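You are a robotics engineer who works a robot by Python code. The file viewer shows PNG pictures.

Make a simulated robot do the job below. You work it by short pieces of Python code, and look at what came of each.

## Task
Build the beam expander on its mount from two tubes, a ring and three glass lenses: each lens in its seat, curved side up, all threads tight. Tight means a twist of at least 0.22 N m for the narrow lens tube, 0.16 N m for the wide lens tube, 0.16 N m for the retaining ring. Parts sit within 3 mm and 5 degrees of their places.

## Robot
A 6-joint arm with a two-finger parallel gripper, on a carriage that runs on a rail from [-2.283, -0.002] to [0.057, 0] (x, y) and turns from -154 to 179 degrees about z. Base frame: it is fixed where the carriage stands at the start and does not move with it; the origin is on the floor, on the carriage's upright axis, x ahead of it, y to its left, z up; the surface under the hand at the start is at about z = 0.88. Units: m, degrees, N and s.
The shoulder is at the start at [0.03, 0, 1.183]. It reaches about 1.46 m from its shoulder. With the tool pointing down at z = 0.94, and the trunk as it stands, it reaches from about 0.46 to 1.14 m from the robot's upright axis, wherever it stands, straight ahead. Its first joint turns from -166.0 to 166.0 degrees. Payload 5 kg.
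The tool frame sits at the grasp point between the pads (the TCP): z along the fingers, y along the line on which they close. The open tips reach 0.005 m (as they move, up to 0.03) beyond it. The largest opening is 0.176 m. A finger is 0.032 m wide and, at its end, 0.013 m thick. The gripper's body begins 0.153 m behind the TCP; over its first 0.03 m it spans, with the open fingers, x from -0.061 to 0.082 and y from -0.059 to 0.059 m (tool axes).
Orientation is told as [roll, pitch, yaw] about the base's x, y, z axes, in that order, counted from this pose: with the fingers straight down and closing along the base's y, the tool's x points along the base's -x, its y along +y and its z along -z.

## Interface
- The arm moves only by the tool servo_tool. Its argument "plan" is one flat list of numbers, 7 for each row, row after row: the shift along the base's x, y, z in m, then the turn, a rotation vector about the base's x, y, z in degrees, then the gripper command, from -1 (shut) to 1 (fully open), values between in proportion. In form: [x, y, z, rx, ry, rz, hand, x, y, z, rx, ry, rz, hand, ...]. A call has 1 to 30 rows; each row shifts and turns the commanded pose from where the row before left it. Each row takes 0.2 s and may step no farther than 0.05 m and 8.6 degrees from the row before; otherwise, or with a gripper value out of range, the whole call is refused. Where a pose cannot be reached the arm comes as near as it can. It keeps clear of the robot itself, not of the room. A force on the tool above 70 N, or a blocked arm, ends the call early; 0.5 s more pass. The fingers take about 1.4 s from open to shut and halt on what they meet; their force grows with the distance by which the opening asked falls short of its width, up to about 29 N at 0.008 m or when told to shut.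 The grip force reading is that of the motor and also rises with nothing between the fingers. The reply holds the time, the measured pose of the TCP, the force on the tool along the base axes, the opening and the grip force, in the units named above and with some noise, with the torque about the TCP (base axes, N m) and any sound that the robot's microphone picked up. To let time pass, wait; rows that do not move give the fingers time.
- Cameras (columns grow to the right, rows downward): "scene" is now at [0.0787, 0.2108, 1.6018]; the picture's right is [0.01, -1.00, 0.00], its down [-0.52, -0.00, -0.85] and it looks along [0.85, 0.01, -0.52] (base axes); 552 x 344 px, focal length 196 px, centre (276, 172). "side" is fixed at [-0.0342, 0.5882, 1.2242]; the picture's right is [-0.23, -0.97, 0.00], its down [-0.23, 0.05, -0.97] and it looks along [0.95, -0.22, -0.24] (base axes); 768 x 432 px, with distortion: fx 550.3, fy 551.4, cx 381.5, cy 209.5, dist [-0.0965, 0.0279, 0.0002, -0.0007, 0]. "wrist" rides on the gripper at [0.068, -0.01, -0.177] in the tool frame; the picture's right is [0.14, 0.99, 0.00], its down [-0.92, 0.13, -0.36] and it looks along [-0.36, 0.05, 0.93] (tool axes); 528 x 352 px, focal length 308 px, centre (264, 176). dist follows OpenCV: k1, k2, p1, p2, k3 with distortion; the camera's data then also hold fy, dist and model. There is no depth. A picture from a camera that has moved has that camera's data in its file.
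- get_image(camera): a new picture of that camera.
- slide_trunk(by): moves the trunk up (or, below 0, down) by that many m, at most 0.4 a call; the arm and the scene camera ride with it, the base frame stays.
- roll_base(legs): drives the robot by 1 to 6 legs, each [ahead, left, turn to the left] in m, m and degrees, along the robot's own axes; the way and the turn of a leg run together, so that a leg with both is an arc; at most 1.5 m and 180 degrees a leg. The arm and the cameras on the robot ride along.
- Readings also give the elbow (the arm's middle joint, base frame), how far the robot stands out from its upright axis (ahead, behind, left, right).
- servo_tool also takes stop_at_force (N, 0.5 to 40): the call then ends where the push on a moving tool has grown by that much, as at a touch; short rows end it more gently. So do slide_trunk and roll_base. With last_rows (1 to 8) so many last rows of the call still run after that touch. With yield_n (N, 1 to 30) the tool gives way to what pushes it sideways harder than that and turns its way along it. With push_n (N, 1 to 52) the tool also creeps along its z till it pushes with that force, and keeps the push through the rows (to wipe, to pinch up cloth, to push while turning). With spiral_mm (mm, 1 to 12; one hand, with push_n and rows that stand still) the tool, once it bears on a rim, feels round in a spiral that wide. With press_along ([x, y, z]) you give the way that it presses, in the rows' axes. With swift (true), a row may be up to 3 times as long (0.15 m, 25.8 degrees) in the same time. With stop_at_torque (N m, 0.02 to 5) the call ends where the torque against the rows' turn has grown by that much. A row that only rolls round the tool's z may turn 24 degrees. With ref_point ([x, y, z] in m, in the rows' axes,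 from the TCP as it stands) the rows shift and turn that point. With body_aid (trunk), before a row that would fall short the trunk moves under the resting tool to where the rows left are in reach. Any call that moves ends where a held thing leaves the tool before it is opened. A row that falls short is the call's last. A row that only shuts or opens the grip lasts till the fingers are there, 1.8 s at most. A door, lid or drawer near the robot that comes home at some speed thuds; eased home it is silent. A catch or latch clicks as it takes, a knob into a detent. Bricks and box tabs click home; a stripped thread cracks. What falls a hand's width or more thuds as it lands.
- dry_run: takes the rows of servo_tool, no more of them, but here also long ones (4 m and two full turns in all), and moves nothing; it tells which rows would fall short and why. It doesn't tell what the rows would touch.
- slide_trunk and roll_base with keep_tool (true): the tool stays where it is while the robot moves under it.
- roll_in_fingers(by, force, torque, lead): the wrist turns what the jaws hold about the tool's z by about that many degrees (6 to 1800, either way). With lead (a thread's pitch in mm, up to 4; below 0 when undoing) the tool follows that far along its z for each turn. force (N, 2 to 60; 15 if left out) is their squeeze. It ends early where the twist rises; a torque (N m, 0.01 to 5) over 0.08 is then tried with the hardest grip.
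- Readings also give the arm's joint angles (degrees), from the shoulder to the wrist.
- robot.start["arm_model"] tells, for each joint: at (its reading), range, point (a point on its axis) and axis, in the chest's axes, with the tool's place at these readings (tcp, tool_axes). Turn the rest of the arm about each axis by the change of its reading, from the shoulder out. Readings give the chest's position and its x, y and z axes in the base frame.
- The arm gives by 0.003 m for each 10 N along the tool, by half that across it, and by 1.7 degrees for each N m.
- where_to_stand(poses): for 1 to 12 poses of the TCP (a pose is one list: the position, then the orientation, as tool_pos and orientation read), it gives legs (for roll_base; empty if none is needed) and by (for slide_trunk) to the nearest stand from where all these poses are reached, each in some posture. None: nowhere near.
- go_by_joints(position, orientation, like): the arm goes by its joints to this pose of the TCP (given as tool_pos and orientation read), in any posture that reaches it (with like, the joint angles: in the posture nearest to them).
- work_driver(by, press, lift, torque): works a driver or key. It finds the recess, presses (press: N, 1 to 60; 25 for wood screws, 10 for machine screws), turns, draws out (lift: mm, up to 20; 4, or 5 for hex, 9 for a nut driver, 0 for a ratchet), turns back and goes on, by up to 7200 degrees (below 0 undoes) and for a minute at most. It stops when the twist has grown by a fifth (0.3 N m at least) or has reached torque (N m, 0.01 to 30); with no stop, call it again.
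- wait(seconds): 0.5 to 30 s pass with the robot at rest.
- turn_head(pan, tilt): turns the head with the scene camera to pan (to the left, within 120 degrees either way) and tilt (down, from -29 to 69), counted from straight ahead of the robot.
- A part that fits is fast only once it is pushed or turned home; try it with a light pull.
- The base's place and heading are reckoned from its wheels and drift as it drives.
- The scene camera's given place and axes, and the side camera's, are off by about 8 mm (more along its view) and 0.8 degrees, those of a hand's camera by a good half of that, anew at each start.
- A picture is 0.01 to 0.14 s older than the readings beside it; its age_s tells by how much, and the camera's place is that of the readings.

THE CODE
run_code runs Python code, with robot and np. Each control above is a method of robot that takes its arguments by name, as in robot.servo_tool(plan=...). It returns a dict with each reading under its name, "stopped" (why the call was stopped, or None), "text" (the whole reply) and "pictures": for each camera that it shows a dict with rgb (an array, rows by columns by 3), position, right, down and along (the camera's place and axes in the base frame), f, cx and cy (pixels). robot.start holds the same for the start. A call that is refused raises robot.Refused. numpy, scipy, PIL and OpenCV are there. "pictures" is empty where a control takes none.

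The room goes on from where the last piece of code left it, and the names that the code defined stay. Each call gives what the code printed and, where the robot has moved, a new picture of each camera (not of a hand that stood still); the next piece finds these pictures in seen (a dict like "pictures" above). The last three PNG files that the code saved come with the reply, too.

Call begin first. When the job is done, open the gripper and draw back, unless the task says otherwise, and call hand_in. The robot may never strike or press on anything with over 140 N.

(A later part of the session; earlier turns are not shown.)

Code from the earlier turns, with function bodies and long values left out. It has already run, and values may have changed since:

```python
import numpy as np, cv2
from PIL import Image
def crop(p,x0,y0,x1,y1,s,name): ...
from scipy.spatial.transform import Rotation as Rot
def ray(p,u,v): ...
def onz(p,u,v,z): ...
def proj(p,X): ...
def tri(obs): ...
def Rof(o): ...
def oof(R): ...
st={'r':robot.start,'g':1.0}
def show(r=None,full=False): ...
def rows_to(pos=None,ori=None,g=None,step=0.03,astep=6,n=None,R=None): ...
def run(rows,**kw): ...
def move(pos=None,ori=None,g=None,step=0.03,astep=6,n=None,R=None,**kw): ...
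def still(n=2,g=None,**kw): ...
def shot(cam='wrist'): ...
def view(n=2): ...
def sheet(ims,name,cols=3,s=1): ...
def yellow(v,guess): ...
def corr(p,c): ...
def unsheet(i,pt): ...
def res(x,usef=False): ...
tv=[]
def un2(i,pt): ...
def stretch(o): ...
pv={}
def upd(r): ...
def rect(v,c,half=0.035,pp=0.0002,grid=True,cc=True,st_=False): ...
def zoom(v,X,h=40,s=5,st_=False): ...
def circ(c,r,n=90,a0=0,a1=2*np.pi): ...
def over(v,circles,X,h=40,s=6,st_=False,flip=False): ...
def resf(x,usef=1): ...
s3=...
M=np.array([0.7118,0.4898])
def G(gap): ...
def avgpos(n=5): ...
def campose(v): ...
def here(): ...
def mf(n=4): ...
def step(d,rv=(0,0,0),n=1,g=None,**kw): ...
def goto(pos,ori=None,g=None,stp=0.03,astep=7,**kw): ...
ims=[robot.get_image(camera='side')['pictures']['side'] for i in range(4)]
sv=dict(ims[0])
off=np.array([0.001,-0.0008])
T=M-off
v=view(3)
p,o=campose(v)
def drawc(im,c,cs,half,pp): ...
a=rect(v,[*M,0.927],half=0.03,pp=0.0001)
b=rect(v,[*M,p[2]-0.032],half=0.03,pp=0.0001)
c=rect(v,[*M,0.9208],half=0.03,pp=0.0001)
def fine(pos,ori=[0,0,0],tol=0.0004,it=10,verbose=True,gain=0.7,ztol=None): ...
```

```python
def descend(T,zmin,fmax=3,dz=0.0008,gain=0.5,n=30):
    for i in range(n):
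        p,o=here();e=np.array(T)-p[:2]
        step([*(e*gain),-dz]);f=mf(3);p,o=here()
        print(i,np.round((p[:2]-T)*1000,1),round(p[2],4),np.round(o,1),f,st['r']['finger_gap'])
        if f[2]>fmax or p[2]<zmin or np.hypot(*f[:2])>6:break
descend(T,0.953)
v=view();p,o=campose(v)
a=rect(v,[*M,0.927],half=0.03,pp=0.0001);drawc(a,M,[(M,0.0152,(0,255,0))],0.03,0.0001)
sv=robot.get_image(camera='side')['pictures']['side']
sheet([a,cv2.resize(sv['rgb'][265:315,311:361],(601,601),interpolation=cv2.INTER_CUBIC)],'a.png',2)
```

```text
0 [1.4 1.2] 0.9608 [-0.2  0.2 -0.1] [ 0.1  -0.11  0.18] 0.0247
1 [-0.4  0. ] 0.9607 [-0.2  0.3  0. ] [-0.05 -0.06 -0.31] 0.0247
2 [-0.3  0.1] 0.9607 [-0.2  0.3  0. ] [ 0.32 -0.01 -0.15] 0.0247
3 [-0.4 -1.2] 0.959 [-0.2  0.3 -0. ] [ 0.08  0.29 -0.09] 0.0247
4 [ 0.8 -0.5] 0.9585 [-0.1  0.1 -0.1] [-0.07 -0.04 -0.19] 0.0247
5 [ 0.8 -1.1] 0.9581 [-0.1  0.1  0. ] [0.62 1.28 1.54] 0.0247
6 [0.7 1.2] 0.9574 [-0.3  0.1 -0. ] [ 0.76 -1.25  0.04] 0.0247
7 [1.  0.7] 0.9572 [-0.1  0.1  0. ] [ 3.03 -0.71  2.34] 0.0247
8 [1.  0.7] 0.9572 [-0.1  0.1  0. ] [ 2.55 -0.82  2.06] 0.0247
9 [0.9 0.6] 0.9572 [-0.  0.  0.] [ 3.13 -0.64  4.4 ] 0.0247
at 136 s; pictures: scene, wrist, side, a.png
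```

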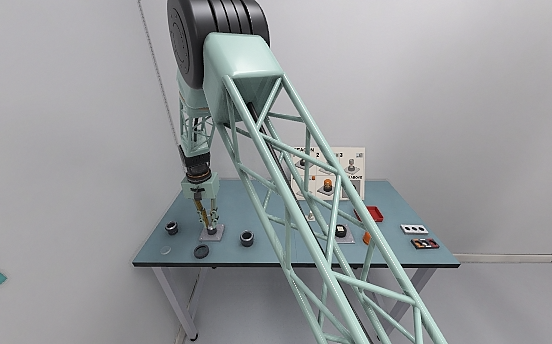

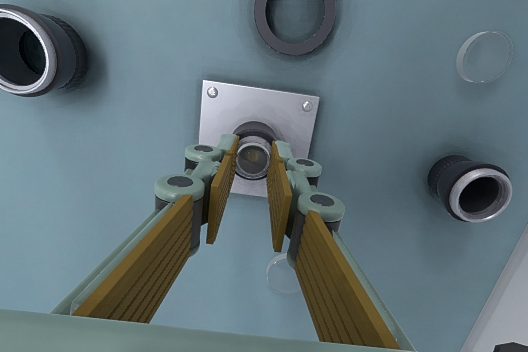

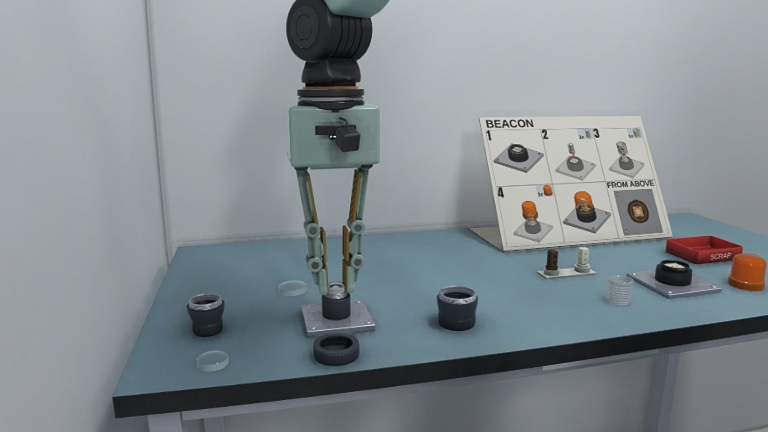

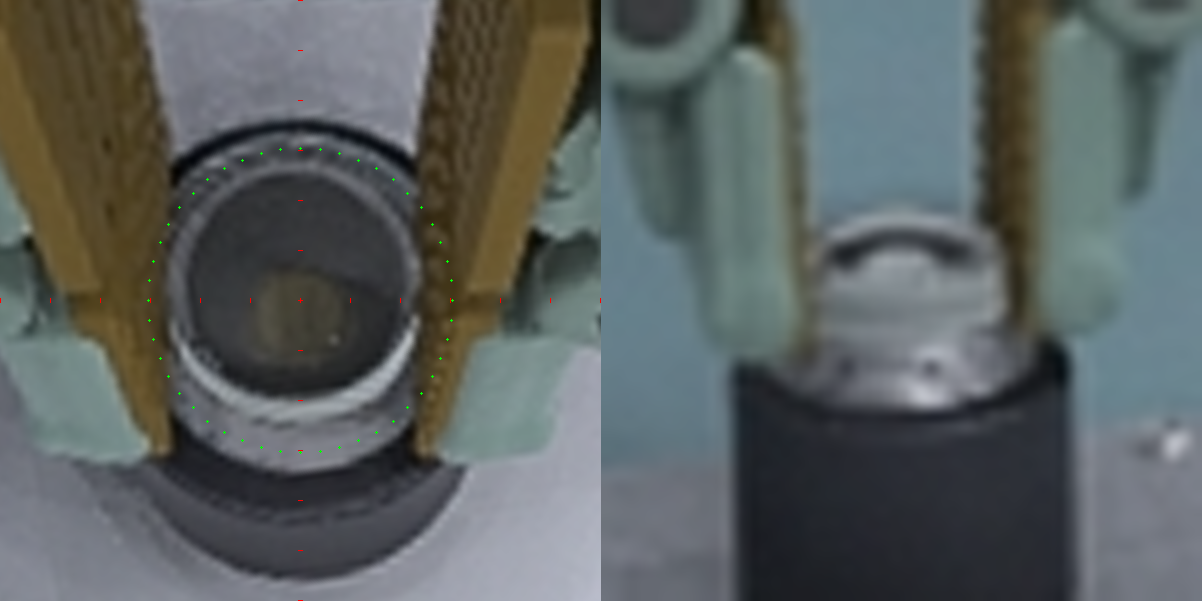

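```python
for i in range(4):
    step([0.0007,0,0]);f=mf(3);p,o=here();print(i,np.round((p[:2]-T)*1000,1),round(p[2],4),np.round(o,1),f,st['r']['ft_torque'])
    if f[0]<-0.5:break
```

```text
0 [0.9 0.6] 0.9572 [-0.  0.  0.] [ 3.1  -0.81  4.49] [0.06, -0.14, -0.03]
1 [1.1 1.5] 0.9576 [0.  0.1 0.1] [ 0.95 -1.09  4.45] [0.04, -0.04, 0.0]
2 [1.1 1.6] 0.9576 [0.  0.1 0.1] [ 0.61 -0.3   4.84] [0.04, 0.01, -0.01]
3 [ 0.8 -0.4] 0.957 [-0.1  0.2  0. ] [-0.6   0.39  5.11] [0.0, 0.0, -0.02]
at 140 s; pictures: scene, wrist, side
```

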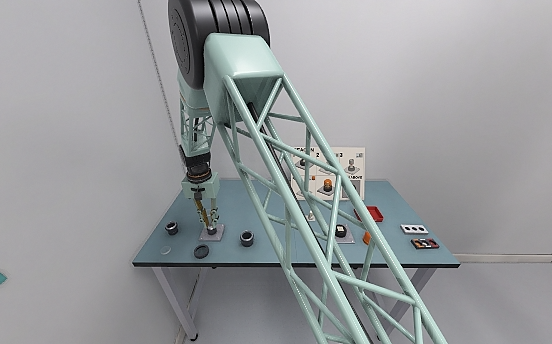

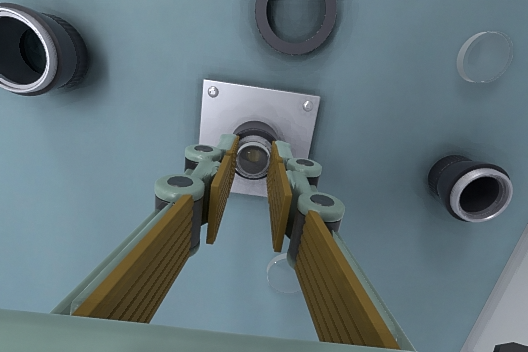

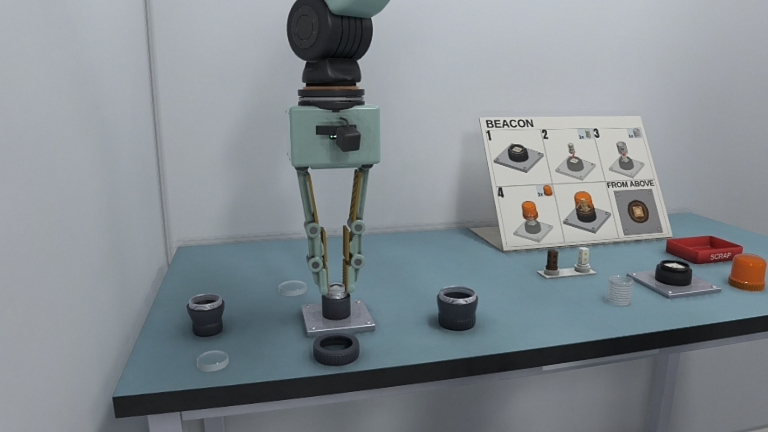

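```python
step([0,0,0.0008]);print(mf(3))
still(1,g=G(0.036));still(3);show()
step([0,0,0.03],n=3,g=G(0.036));still(1,g=G(0.09));v=view(3);pv['S7']=v
goto([0.70,0.49,0.975],[0,-45,0],g=G(0.12));v2=view(3);pv['S8']=v2;print(st['r']['joint angles'])
sv=robot.get_image(camera='side')['pictures']['side']
sheet([rect(v,[*M,0.927],half=0.03,pp=0.0001),cv2.resize(zoom(v2,[*M,0.925],h=40,s=8)[::-1,::-1],(601,601)),cv2.resize(sv['rgb'][265:315,311:361],(601,601),interpolation=cv2.INTER_CUBIC)],'a.png',3)
```

```text
[-0.67 -0.16  4.72]
t 142.3 pos [0.7111, 0.4894, 0.9572] ori [0.0, 0.1, 0.0] F [0.2, 0.5, -0.2] T [-0.03, 0.02, 0.04] gap 0.0359 gf 0.2 stop None
[-48.4, 41.3, 0.0, 120.2, -113.0, 34.9, 155.8]
at 148 s; pictures: scene, wrist, side, a.png
```

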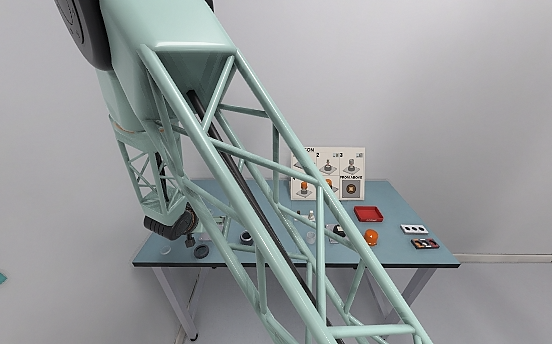

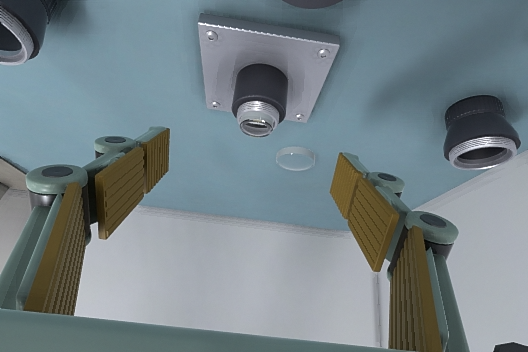

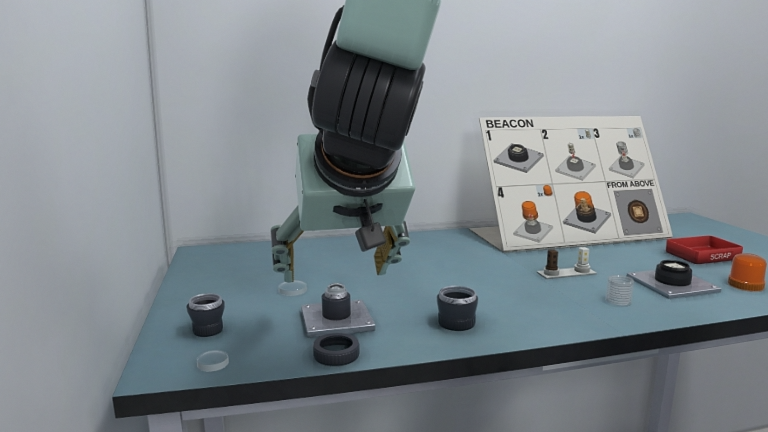

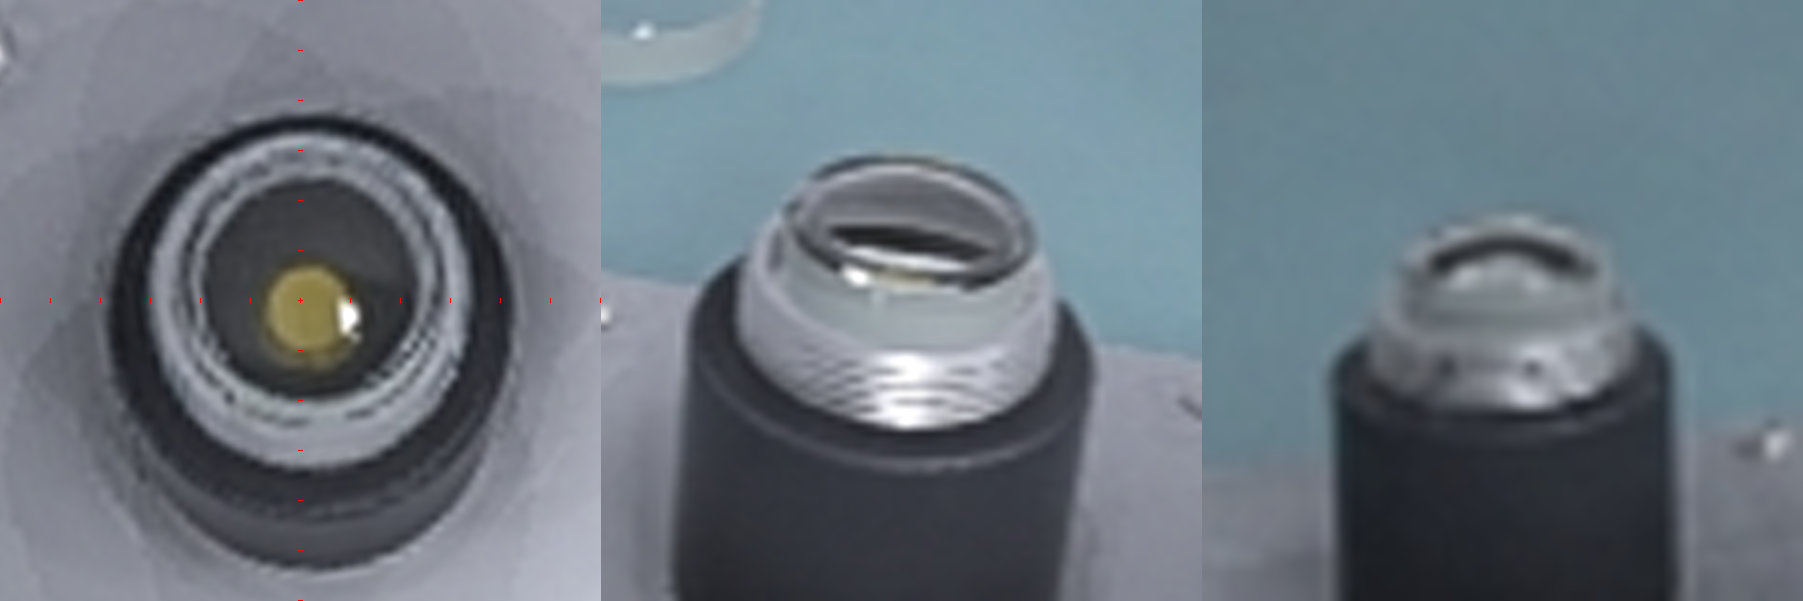

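```python
goto([0.70,0.52,1.01],[0,-45,0]);goto([0.72,0.60,1.02],[0,0,0],g=G(0.085),astep=5);print(st['r']['joint angles'])
goto([0.74,0.67,1.0],[0,0,0]);pv['N1']=view(3)
N=np.array([0.7142,0.6725])
cs=[([*N,0.879],0.020),([*N,0.895],0.020),([*N,0.919],0.0255),([*N,0.927],0.0225)]
sheet([over(v,cs,[*N,0.905],55,5,flip=True) for v in [pv['S8'],tv[3],pv['S6'],pv['A0'],pv['N0'],pv['N1']]],'a.png',3)
```

```text
[-40.9, 47.4, 0.0, 78.3, 0.0, 54.4, 41.0]
at 153 s; pictures: scene, wrist, side, a.png
```

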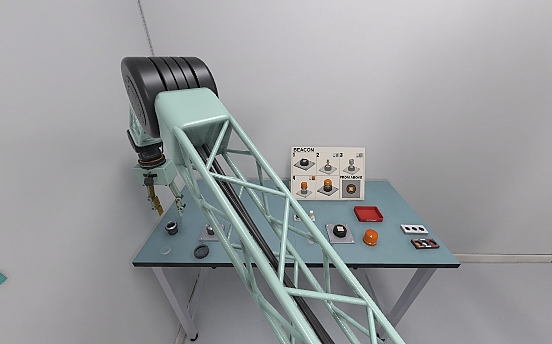

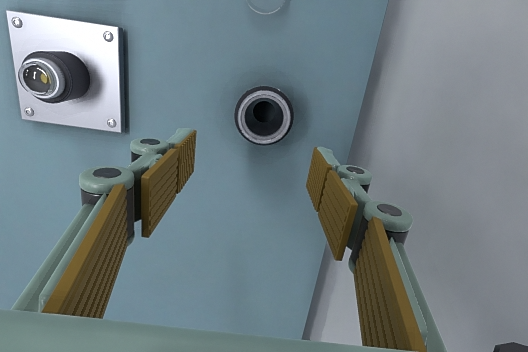

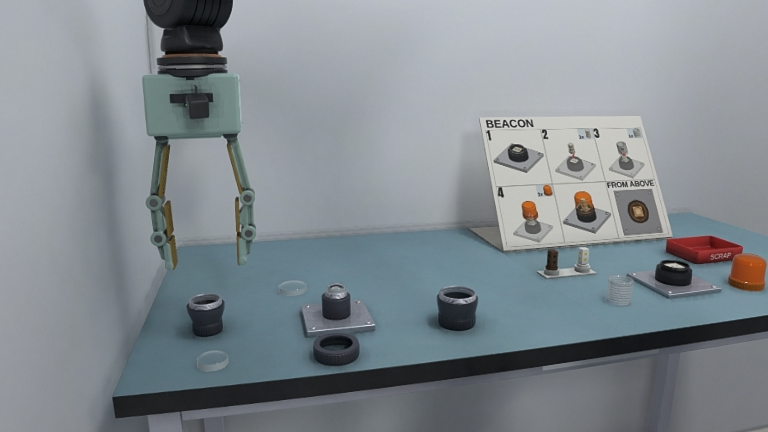

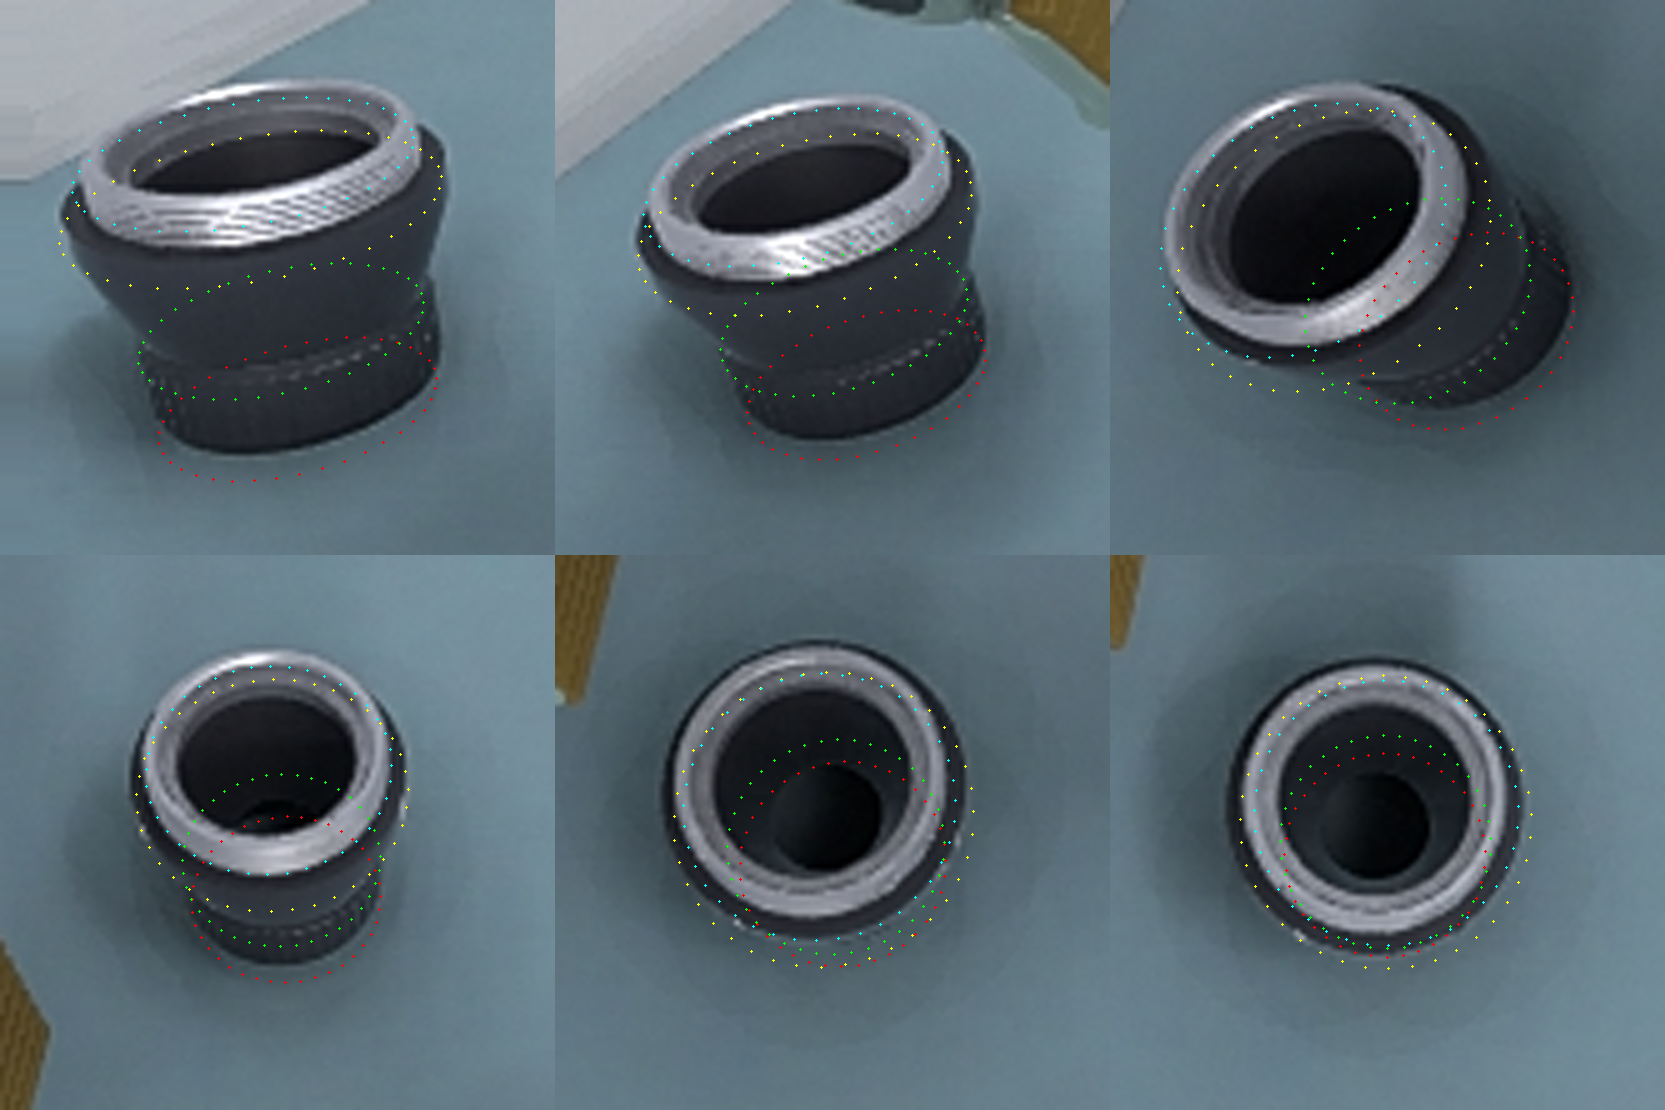

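```python
N=np.array([0.7177,0.6735])
cs=[([*N,0.879],0.0205),([*N,0.894],0.0205),([*N,0.921],0.026),([*N,0.929],0.0225)]
sheet([over(v,cs,[*N,0.905],55,5,flip=True) for v in [pv['S8'],tv[3],pv['S6'],pv['A0'],pv['N0'],pv['N1']]],'a.png',3)
sv=robot.get_image(camera='side')['pictures']['side']
ims=[robot.get_image(camera='side')['pictures']['side']['rgb'] for i in range(4)]
m=np.mean(ims,0);m=(255*(m/255)**0.6).astype(np.uint8)
sheet([cv2.resize(m[y-32:y+32,x-32:x+32],None,fx=9,fy=9,interpolation=cv2.INTER_CUBIC) for x,y in [(206,314),(457,308),(336,350)]],'b.png',3)
```

```text
at 153 s; pictures: a.png, b.png
```

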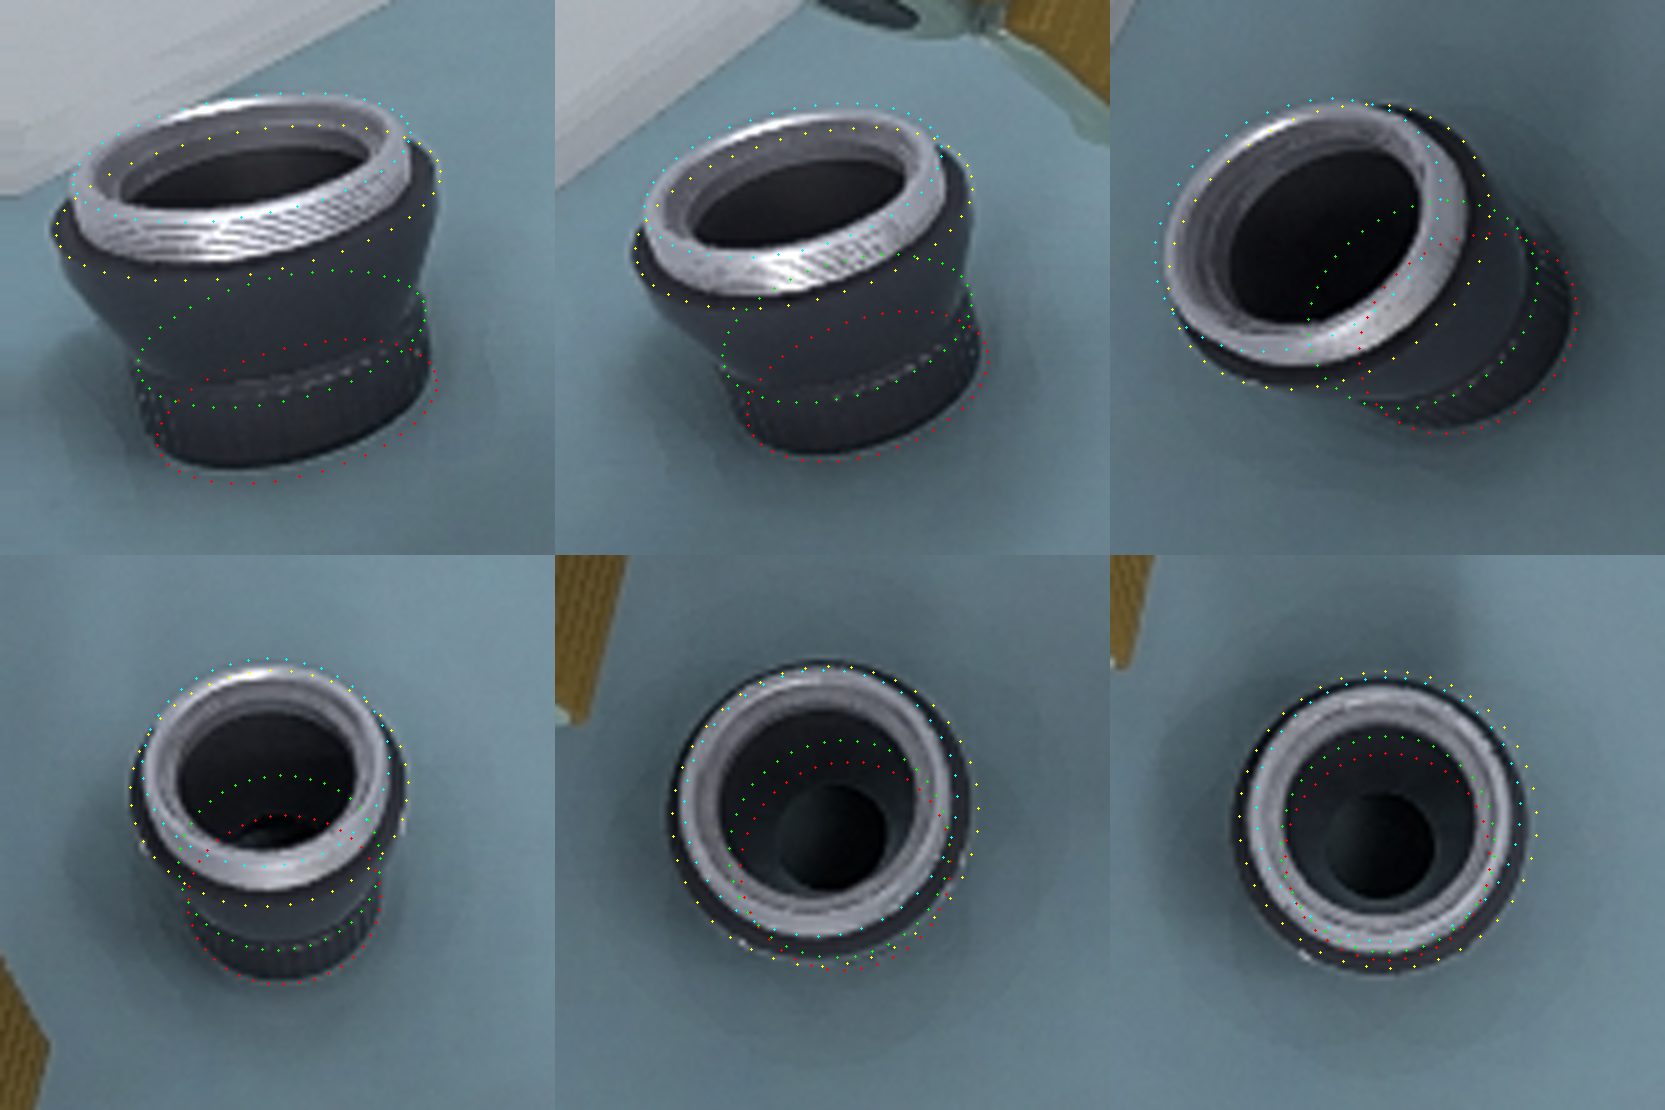

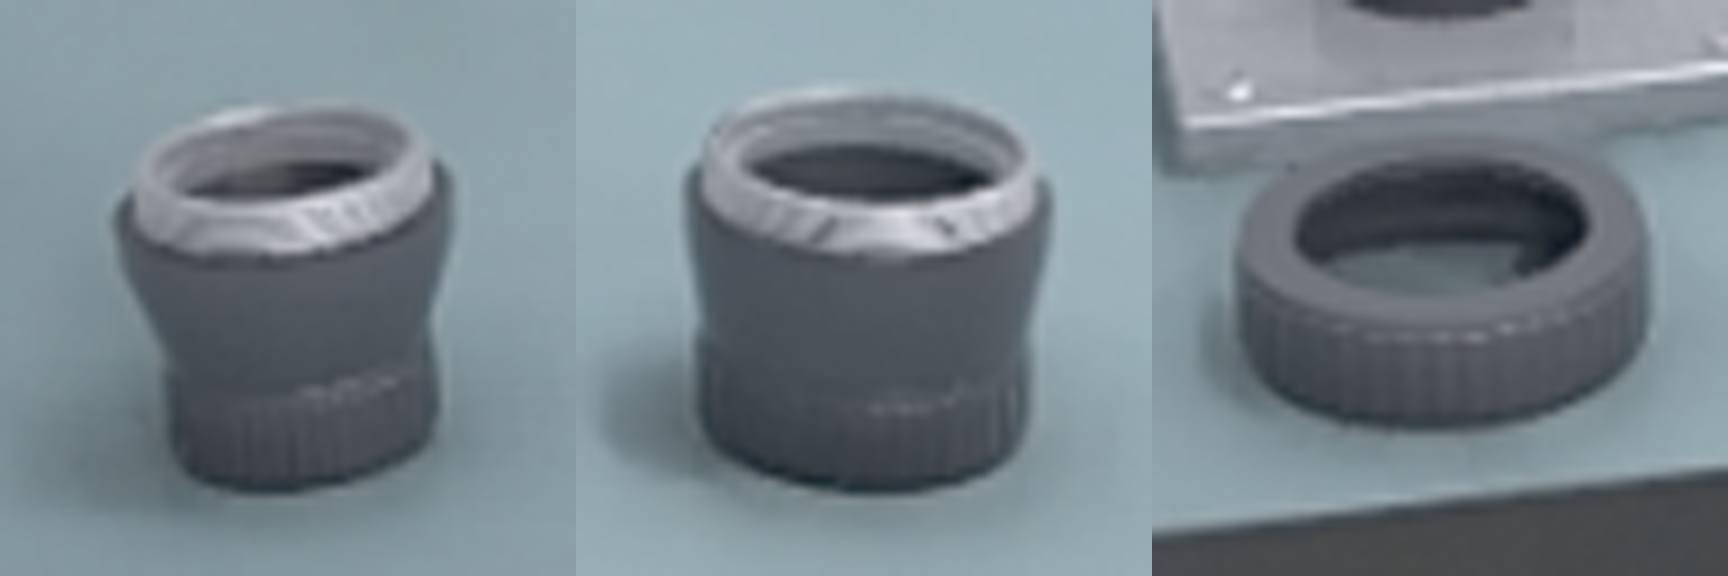

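```python
N=np.array([0.7173,0.6738])
goto([*N,0.975],[0,0,0],g=G(0.072));still(2)
goto([*N,0.935],[0,0,0],stp=0.008,stop_at_force=5);v=view(3);p,o=campose(v);print(p,o);show()
a=rect(v,[*p[:2],0.928],half=0.045,pp=0.00015);drawc(a,p[:2],[(p[:2],0.0222,(0,255,0))],0.045,0.00015)
Image.fromarray(a).resize((1000,1000),Image.BICUBIC).save('a.png')
```

```text
[0.7163 0.6741 0.9355] [-0.1383  0.0195 -0.014 ]
t 157.4 pos [0.7169, 0.675, 0.9346] ori [0.0, 0.0, -0.1] F [-0.3, 0.8, 0.4] T [0.0, 0.0, 0.01] gap 0.0718 gf 0.1 stop None
at 157 s; pictures: scene, wrist, side, a.png
```

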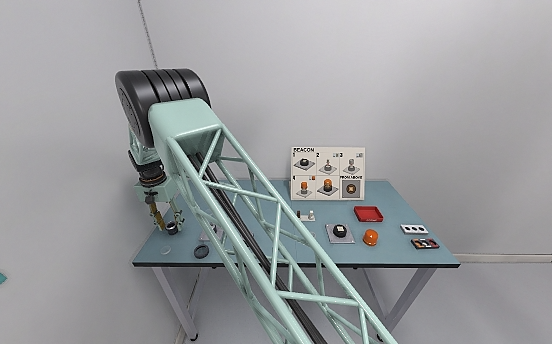

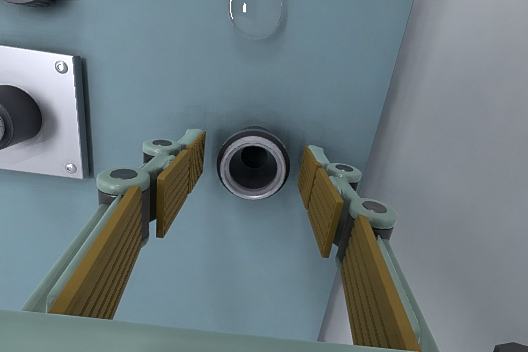

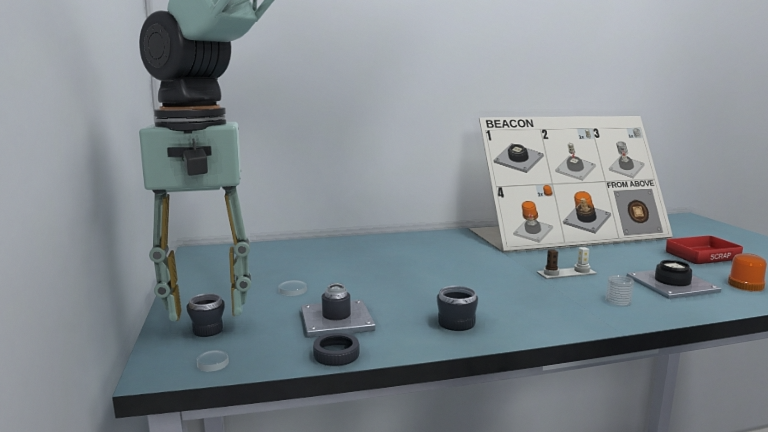

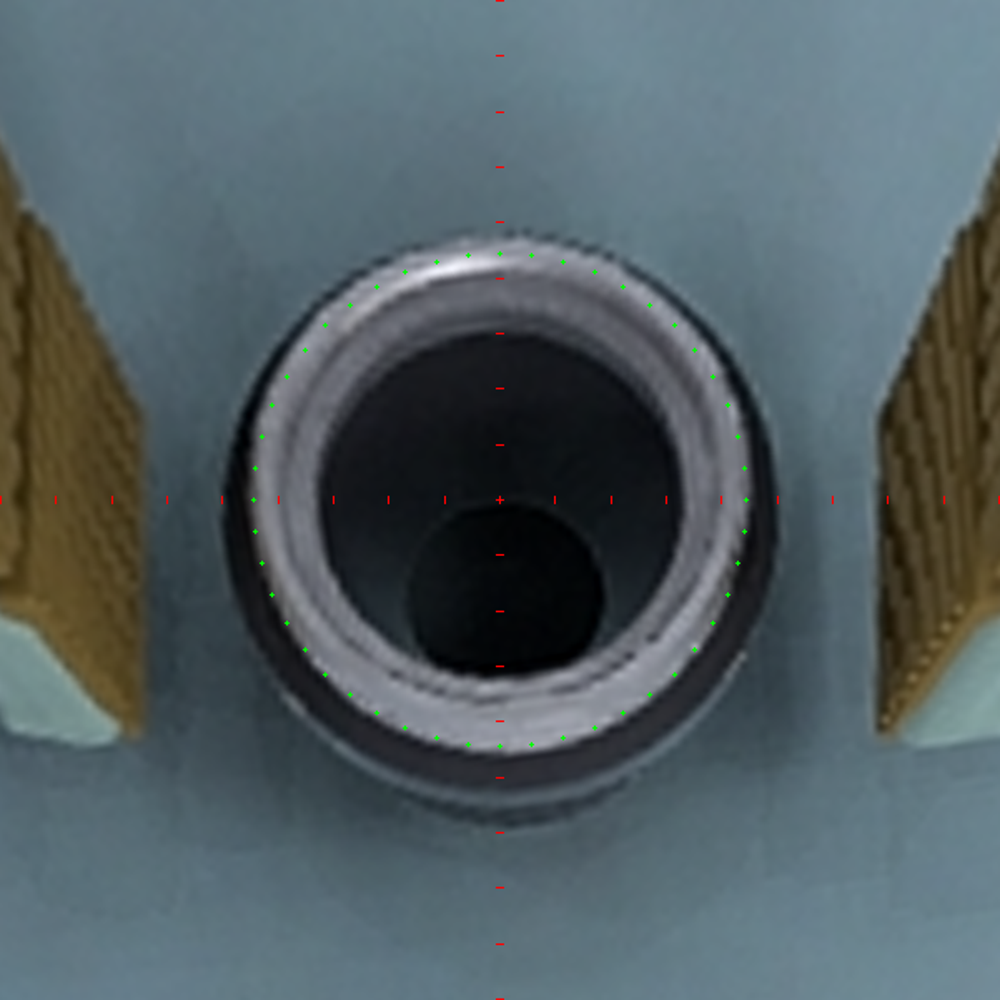

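```python
step([0.0016,0.0007,0]);v=view(3);p,o=campose(v);print(p,o)
a=rect(v,[*p[:2],0.928],half=0.045,pp=0.00015);drawc(a,p[:2],[(p[:2]+[0,-0.0007],0.0222,(0,255,0))],0.045,0.00015)
Image.fromarray(a).resize((1000,1000),Image.BICUBIC).save('a.png')
```

```text
[0.7181 0.6734 0.9355] [-0.0815 -0.0109 -0.0961]
at 159 s; pictures: scene, wrist, side, a.png
```

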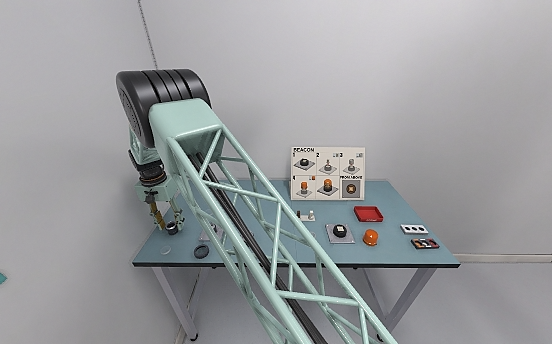

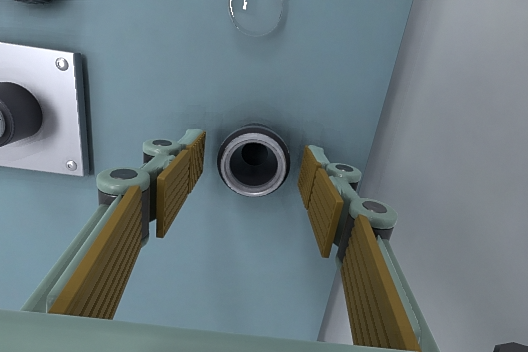

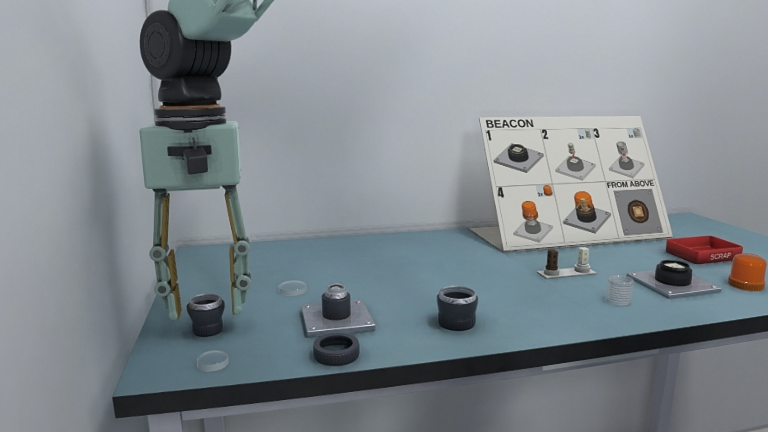

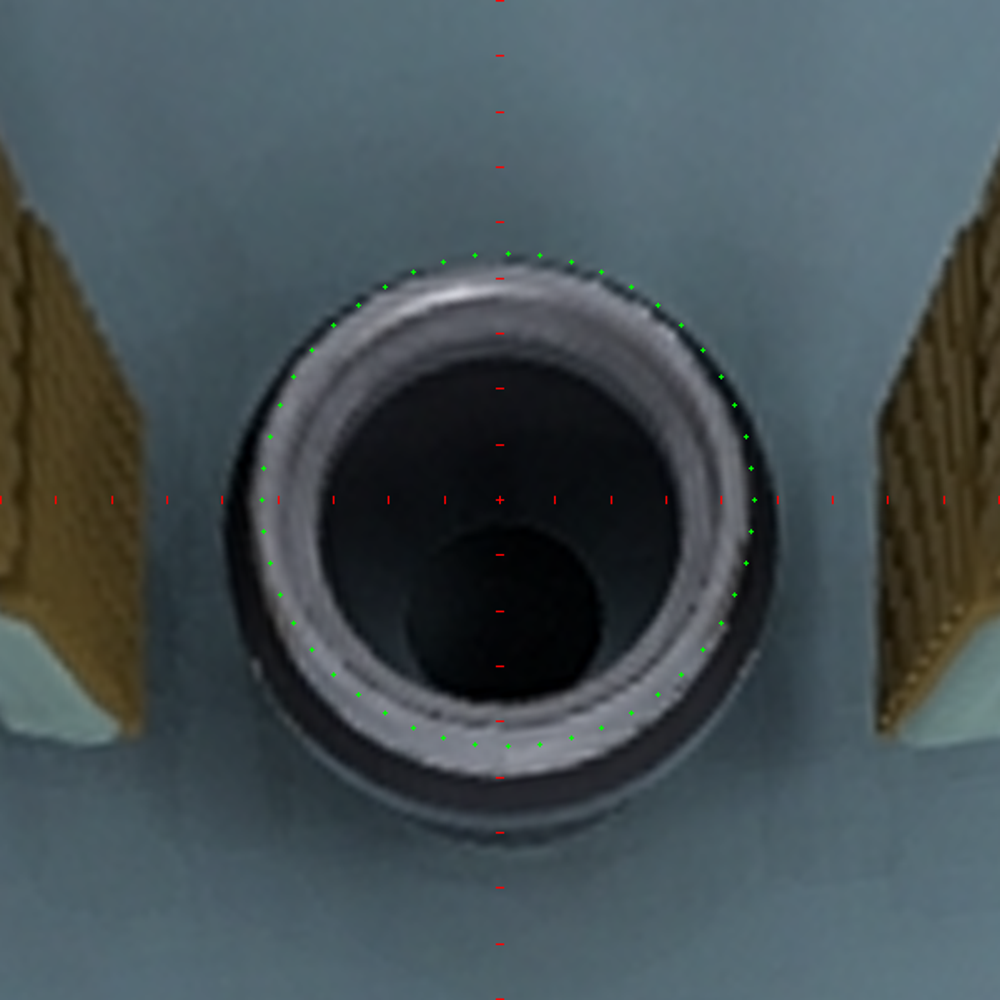

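```python
still(1,g=G(0.043));still(3);show();v0=view();p0,o0=campose(v0);print(p0,o0)
step([0,0,0.015],n=3);step([0,0,0.075],n=3);v=view(3);p,o=campose(v);show();print(mf(6))
a=rect(v0,[*p0[:2],0.928],half=0.045,pp=0.00015);drawc(a,p0[:2],[(p0[:2]+[0,-0.0007],0.0222,(0,255,0))],0.045,0.00015)
b=rect(v,[*p[:2],0.928+p[2]-p0[2]],half=0.045,pp=0.00015);drawc(b,p[:2],[(p[:2]+[0,-0.0007],0.0222,(0,255,0))],0.045,0.00015)
sheet([a,b],'a.png',2,1.4)
HN=p0[2]-0.879;print(HN)
```

```text
t 160.5 pos [0.7171, 0.6753, 0.9357] ori [0.1, 0.0, -0.1] F [0.0, -0.6, 1.0] T [0.02, -0.03, 0.01] gap 0.0515 gf 28.1 stop None
[0.718  0.674  0.9359] [ 0.0078 -0.0319 -0.1065]
t 163.8 pos [0.72, 0.6728, 1.0261] ori [0.1, 0.0, -0.1] F [-0.8, -0.2, -1.2] T [-0.03, -0.03, 0.0] gap 0.0515 gf 27.4 stop None
[ 0.    0.06 -1.1 ]
0.056878637062593884
at 165 s; pictures: scene, wrist, side, a.png
```

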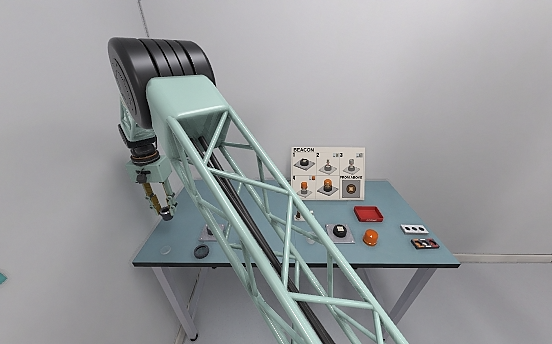

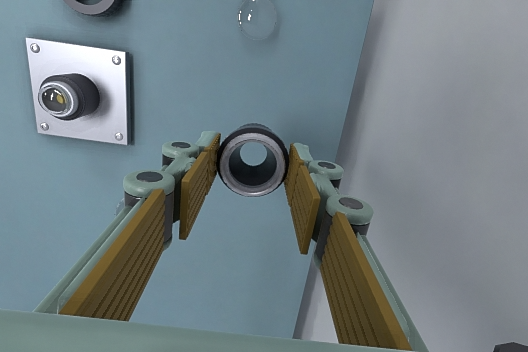

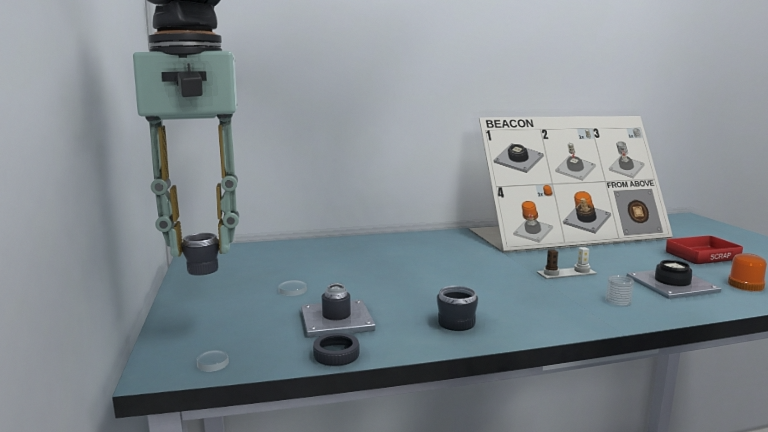

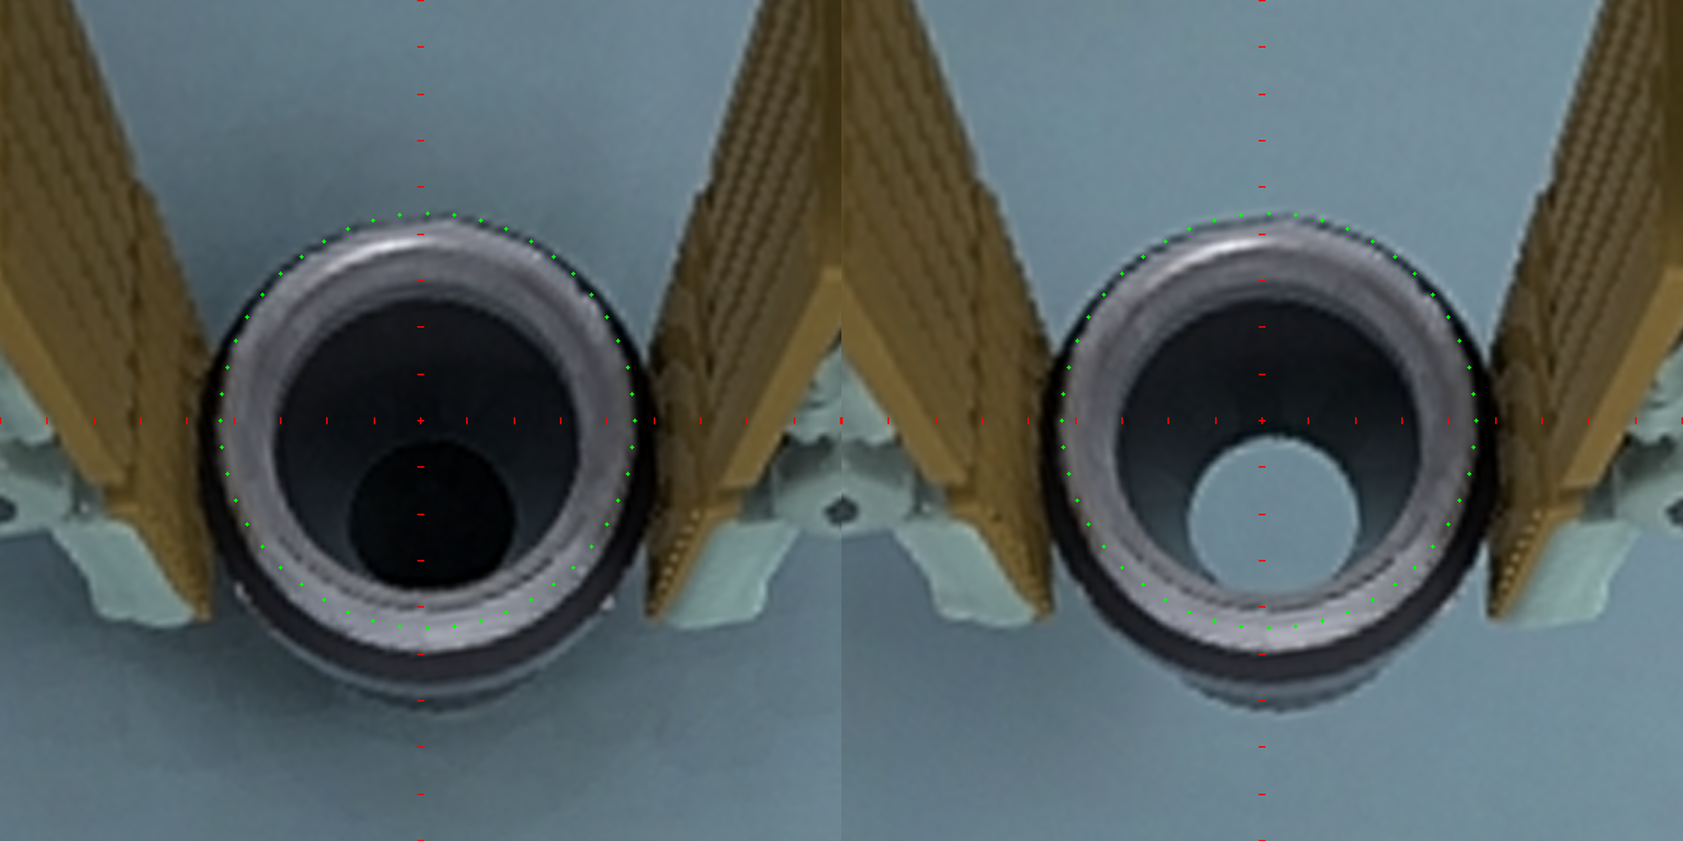

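```python
CP=s3.x[9:21].reshape(4,3).copy();CP[:,2]=0.8893
def plateview(v,z=0.8893,half=0.06,pp=0.00015):
    a=rect(v,[*M,z],half=half,pp=pp);n=a.shape[0]//2
    pts=[(n-(c[1]-M[1])/pp,n-(c[0]-M[0])/pp) for c in CP]
    for i in range(4):
        for t in np.linspace(0,1,21):
            q=np.array(pts[i])*(1-t)+np.array(pts[(i+1)%4])*t
            cv2.circle(a,(int(round(q[0])),int(round(q[1]))),1,(0,255,0),-1)
    drawc(a,M,[(M,0.020,(255,255,0))],half,pp)
    return a
goto([*M,1.03],[0,0,0],stp=0.025)
goto([*M,1.015],[0,0,90],astep=8);still(2)
goto([*M,1.0],[0,0,90],stp=0.005);v=view(3);p,o=campose(v);print(p,o,st['r']['tool_pos']);pv['T1']=v
sv=robot.get_image(camera='side')['pictures']['side']
sheet([plateview(v),cv2.resize(sv['rgb'][230:330,286:386],(801,801),interpolation=cv2.INTER_CUBIC)],'a.png',2)
```

```text
[0.7124 0.4897 1.0014] [ 0.0661  0.1427 90.4742] [0.7127, 0.4896, 1.0002]
at 173 s; pictures: scene, wrist, side, a.png
```

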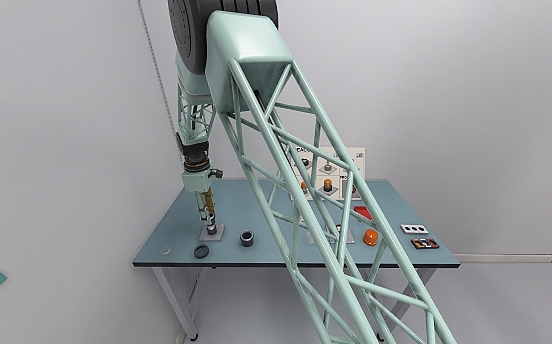

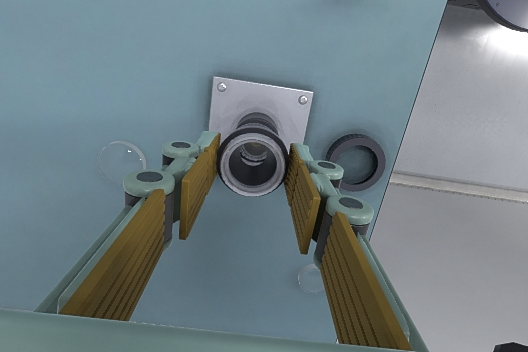

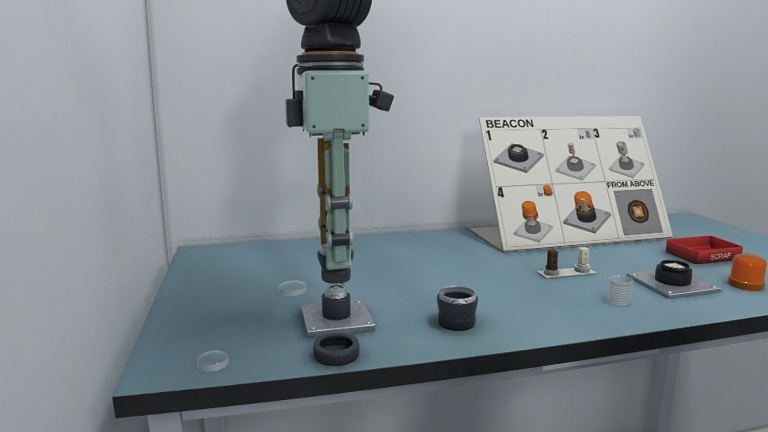

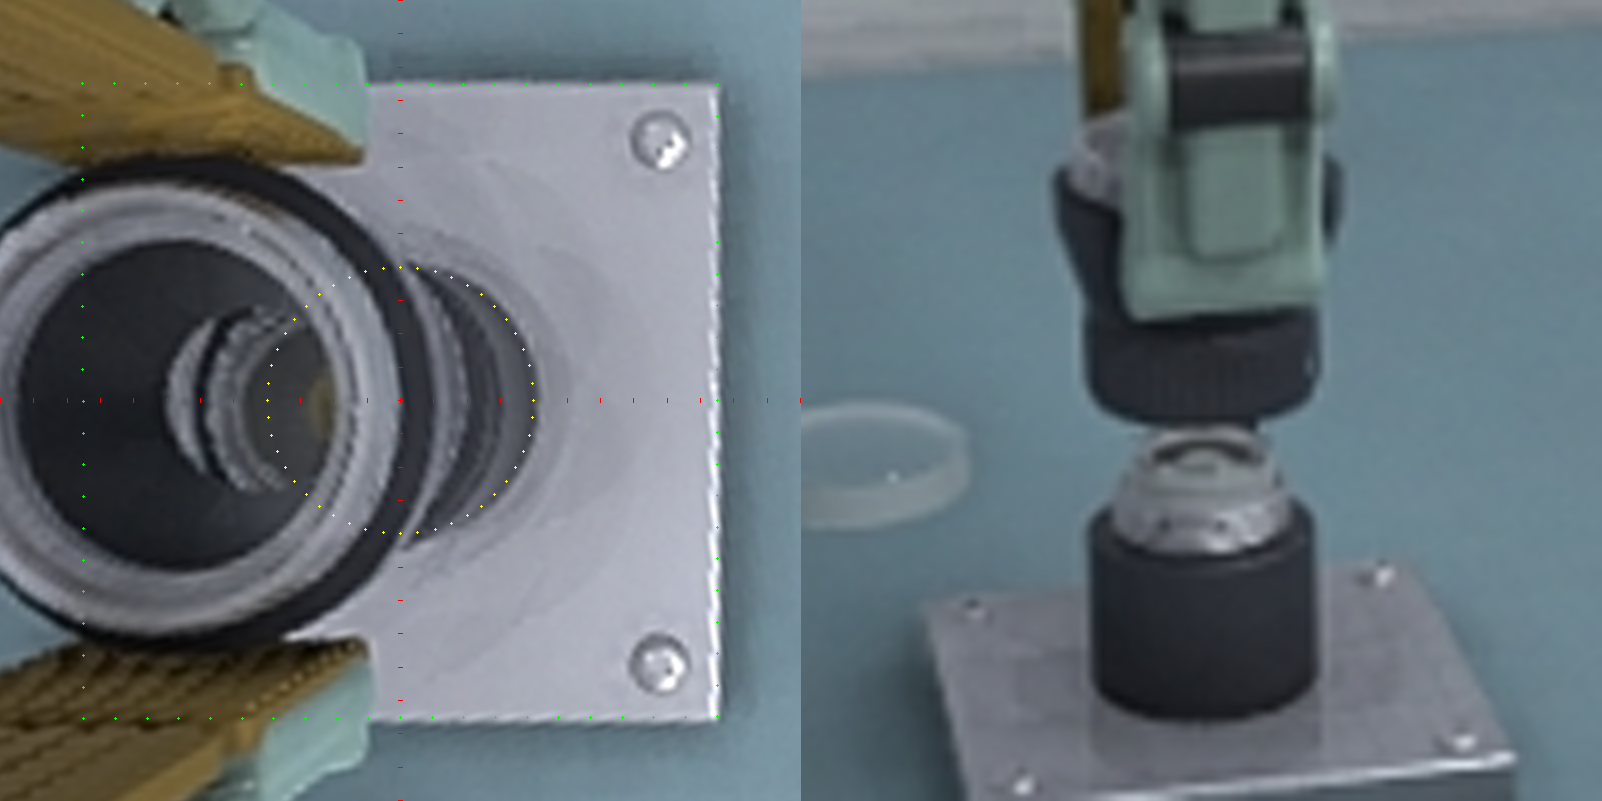

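```python
r=step([0,0,-0.024],n=24,stop_at_force=3);f=mf(4);p,o=here();print(p,o,f,p[2]-HN);show()
v=view();sv=robot.get_image(camera='side')['pictures']['side']
sheet([plateview(v),cv2.resize(sv['rgb'][240:340,286:386],(801,801),interpolation=cv2.INTER_CUBIC)],'a.png',2)
```

```text
STOP stopped in row 19: the force on the tool changed by as much as was asked; the commanded pose now lies on the row's line, as far along as the tool got
[0.7125 0.4907 0.9831] [ 0.0817 -0.0018 90.4409] [-0.12 -0.24 -0.32] 0.926177287500709
t 177.6 pos [0.7134, 0.4895, 0.9843] ori [0.0, 0.1, 90.5] F [-0.5, 0.1, -1.8] T [0.03, 0.02, -0.01] gap 0.0515 gf 28.0 stop None
at 178 s; pictures: scene, wrist, side, a.png
```

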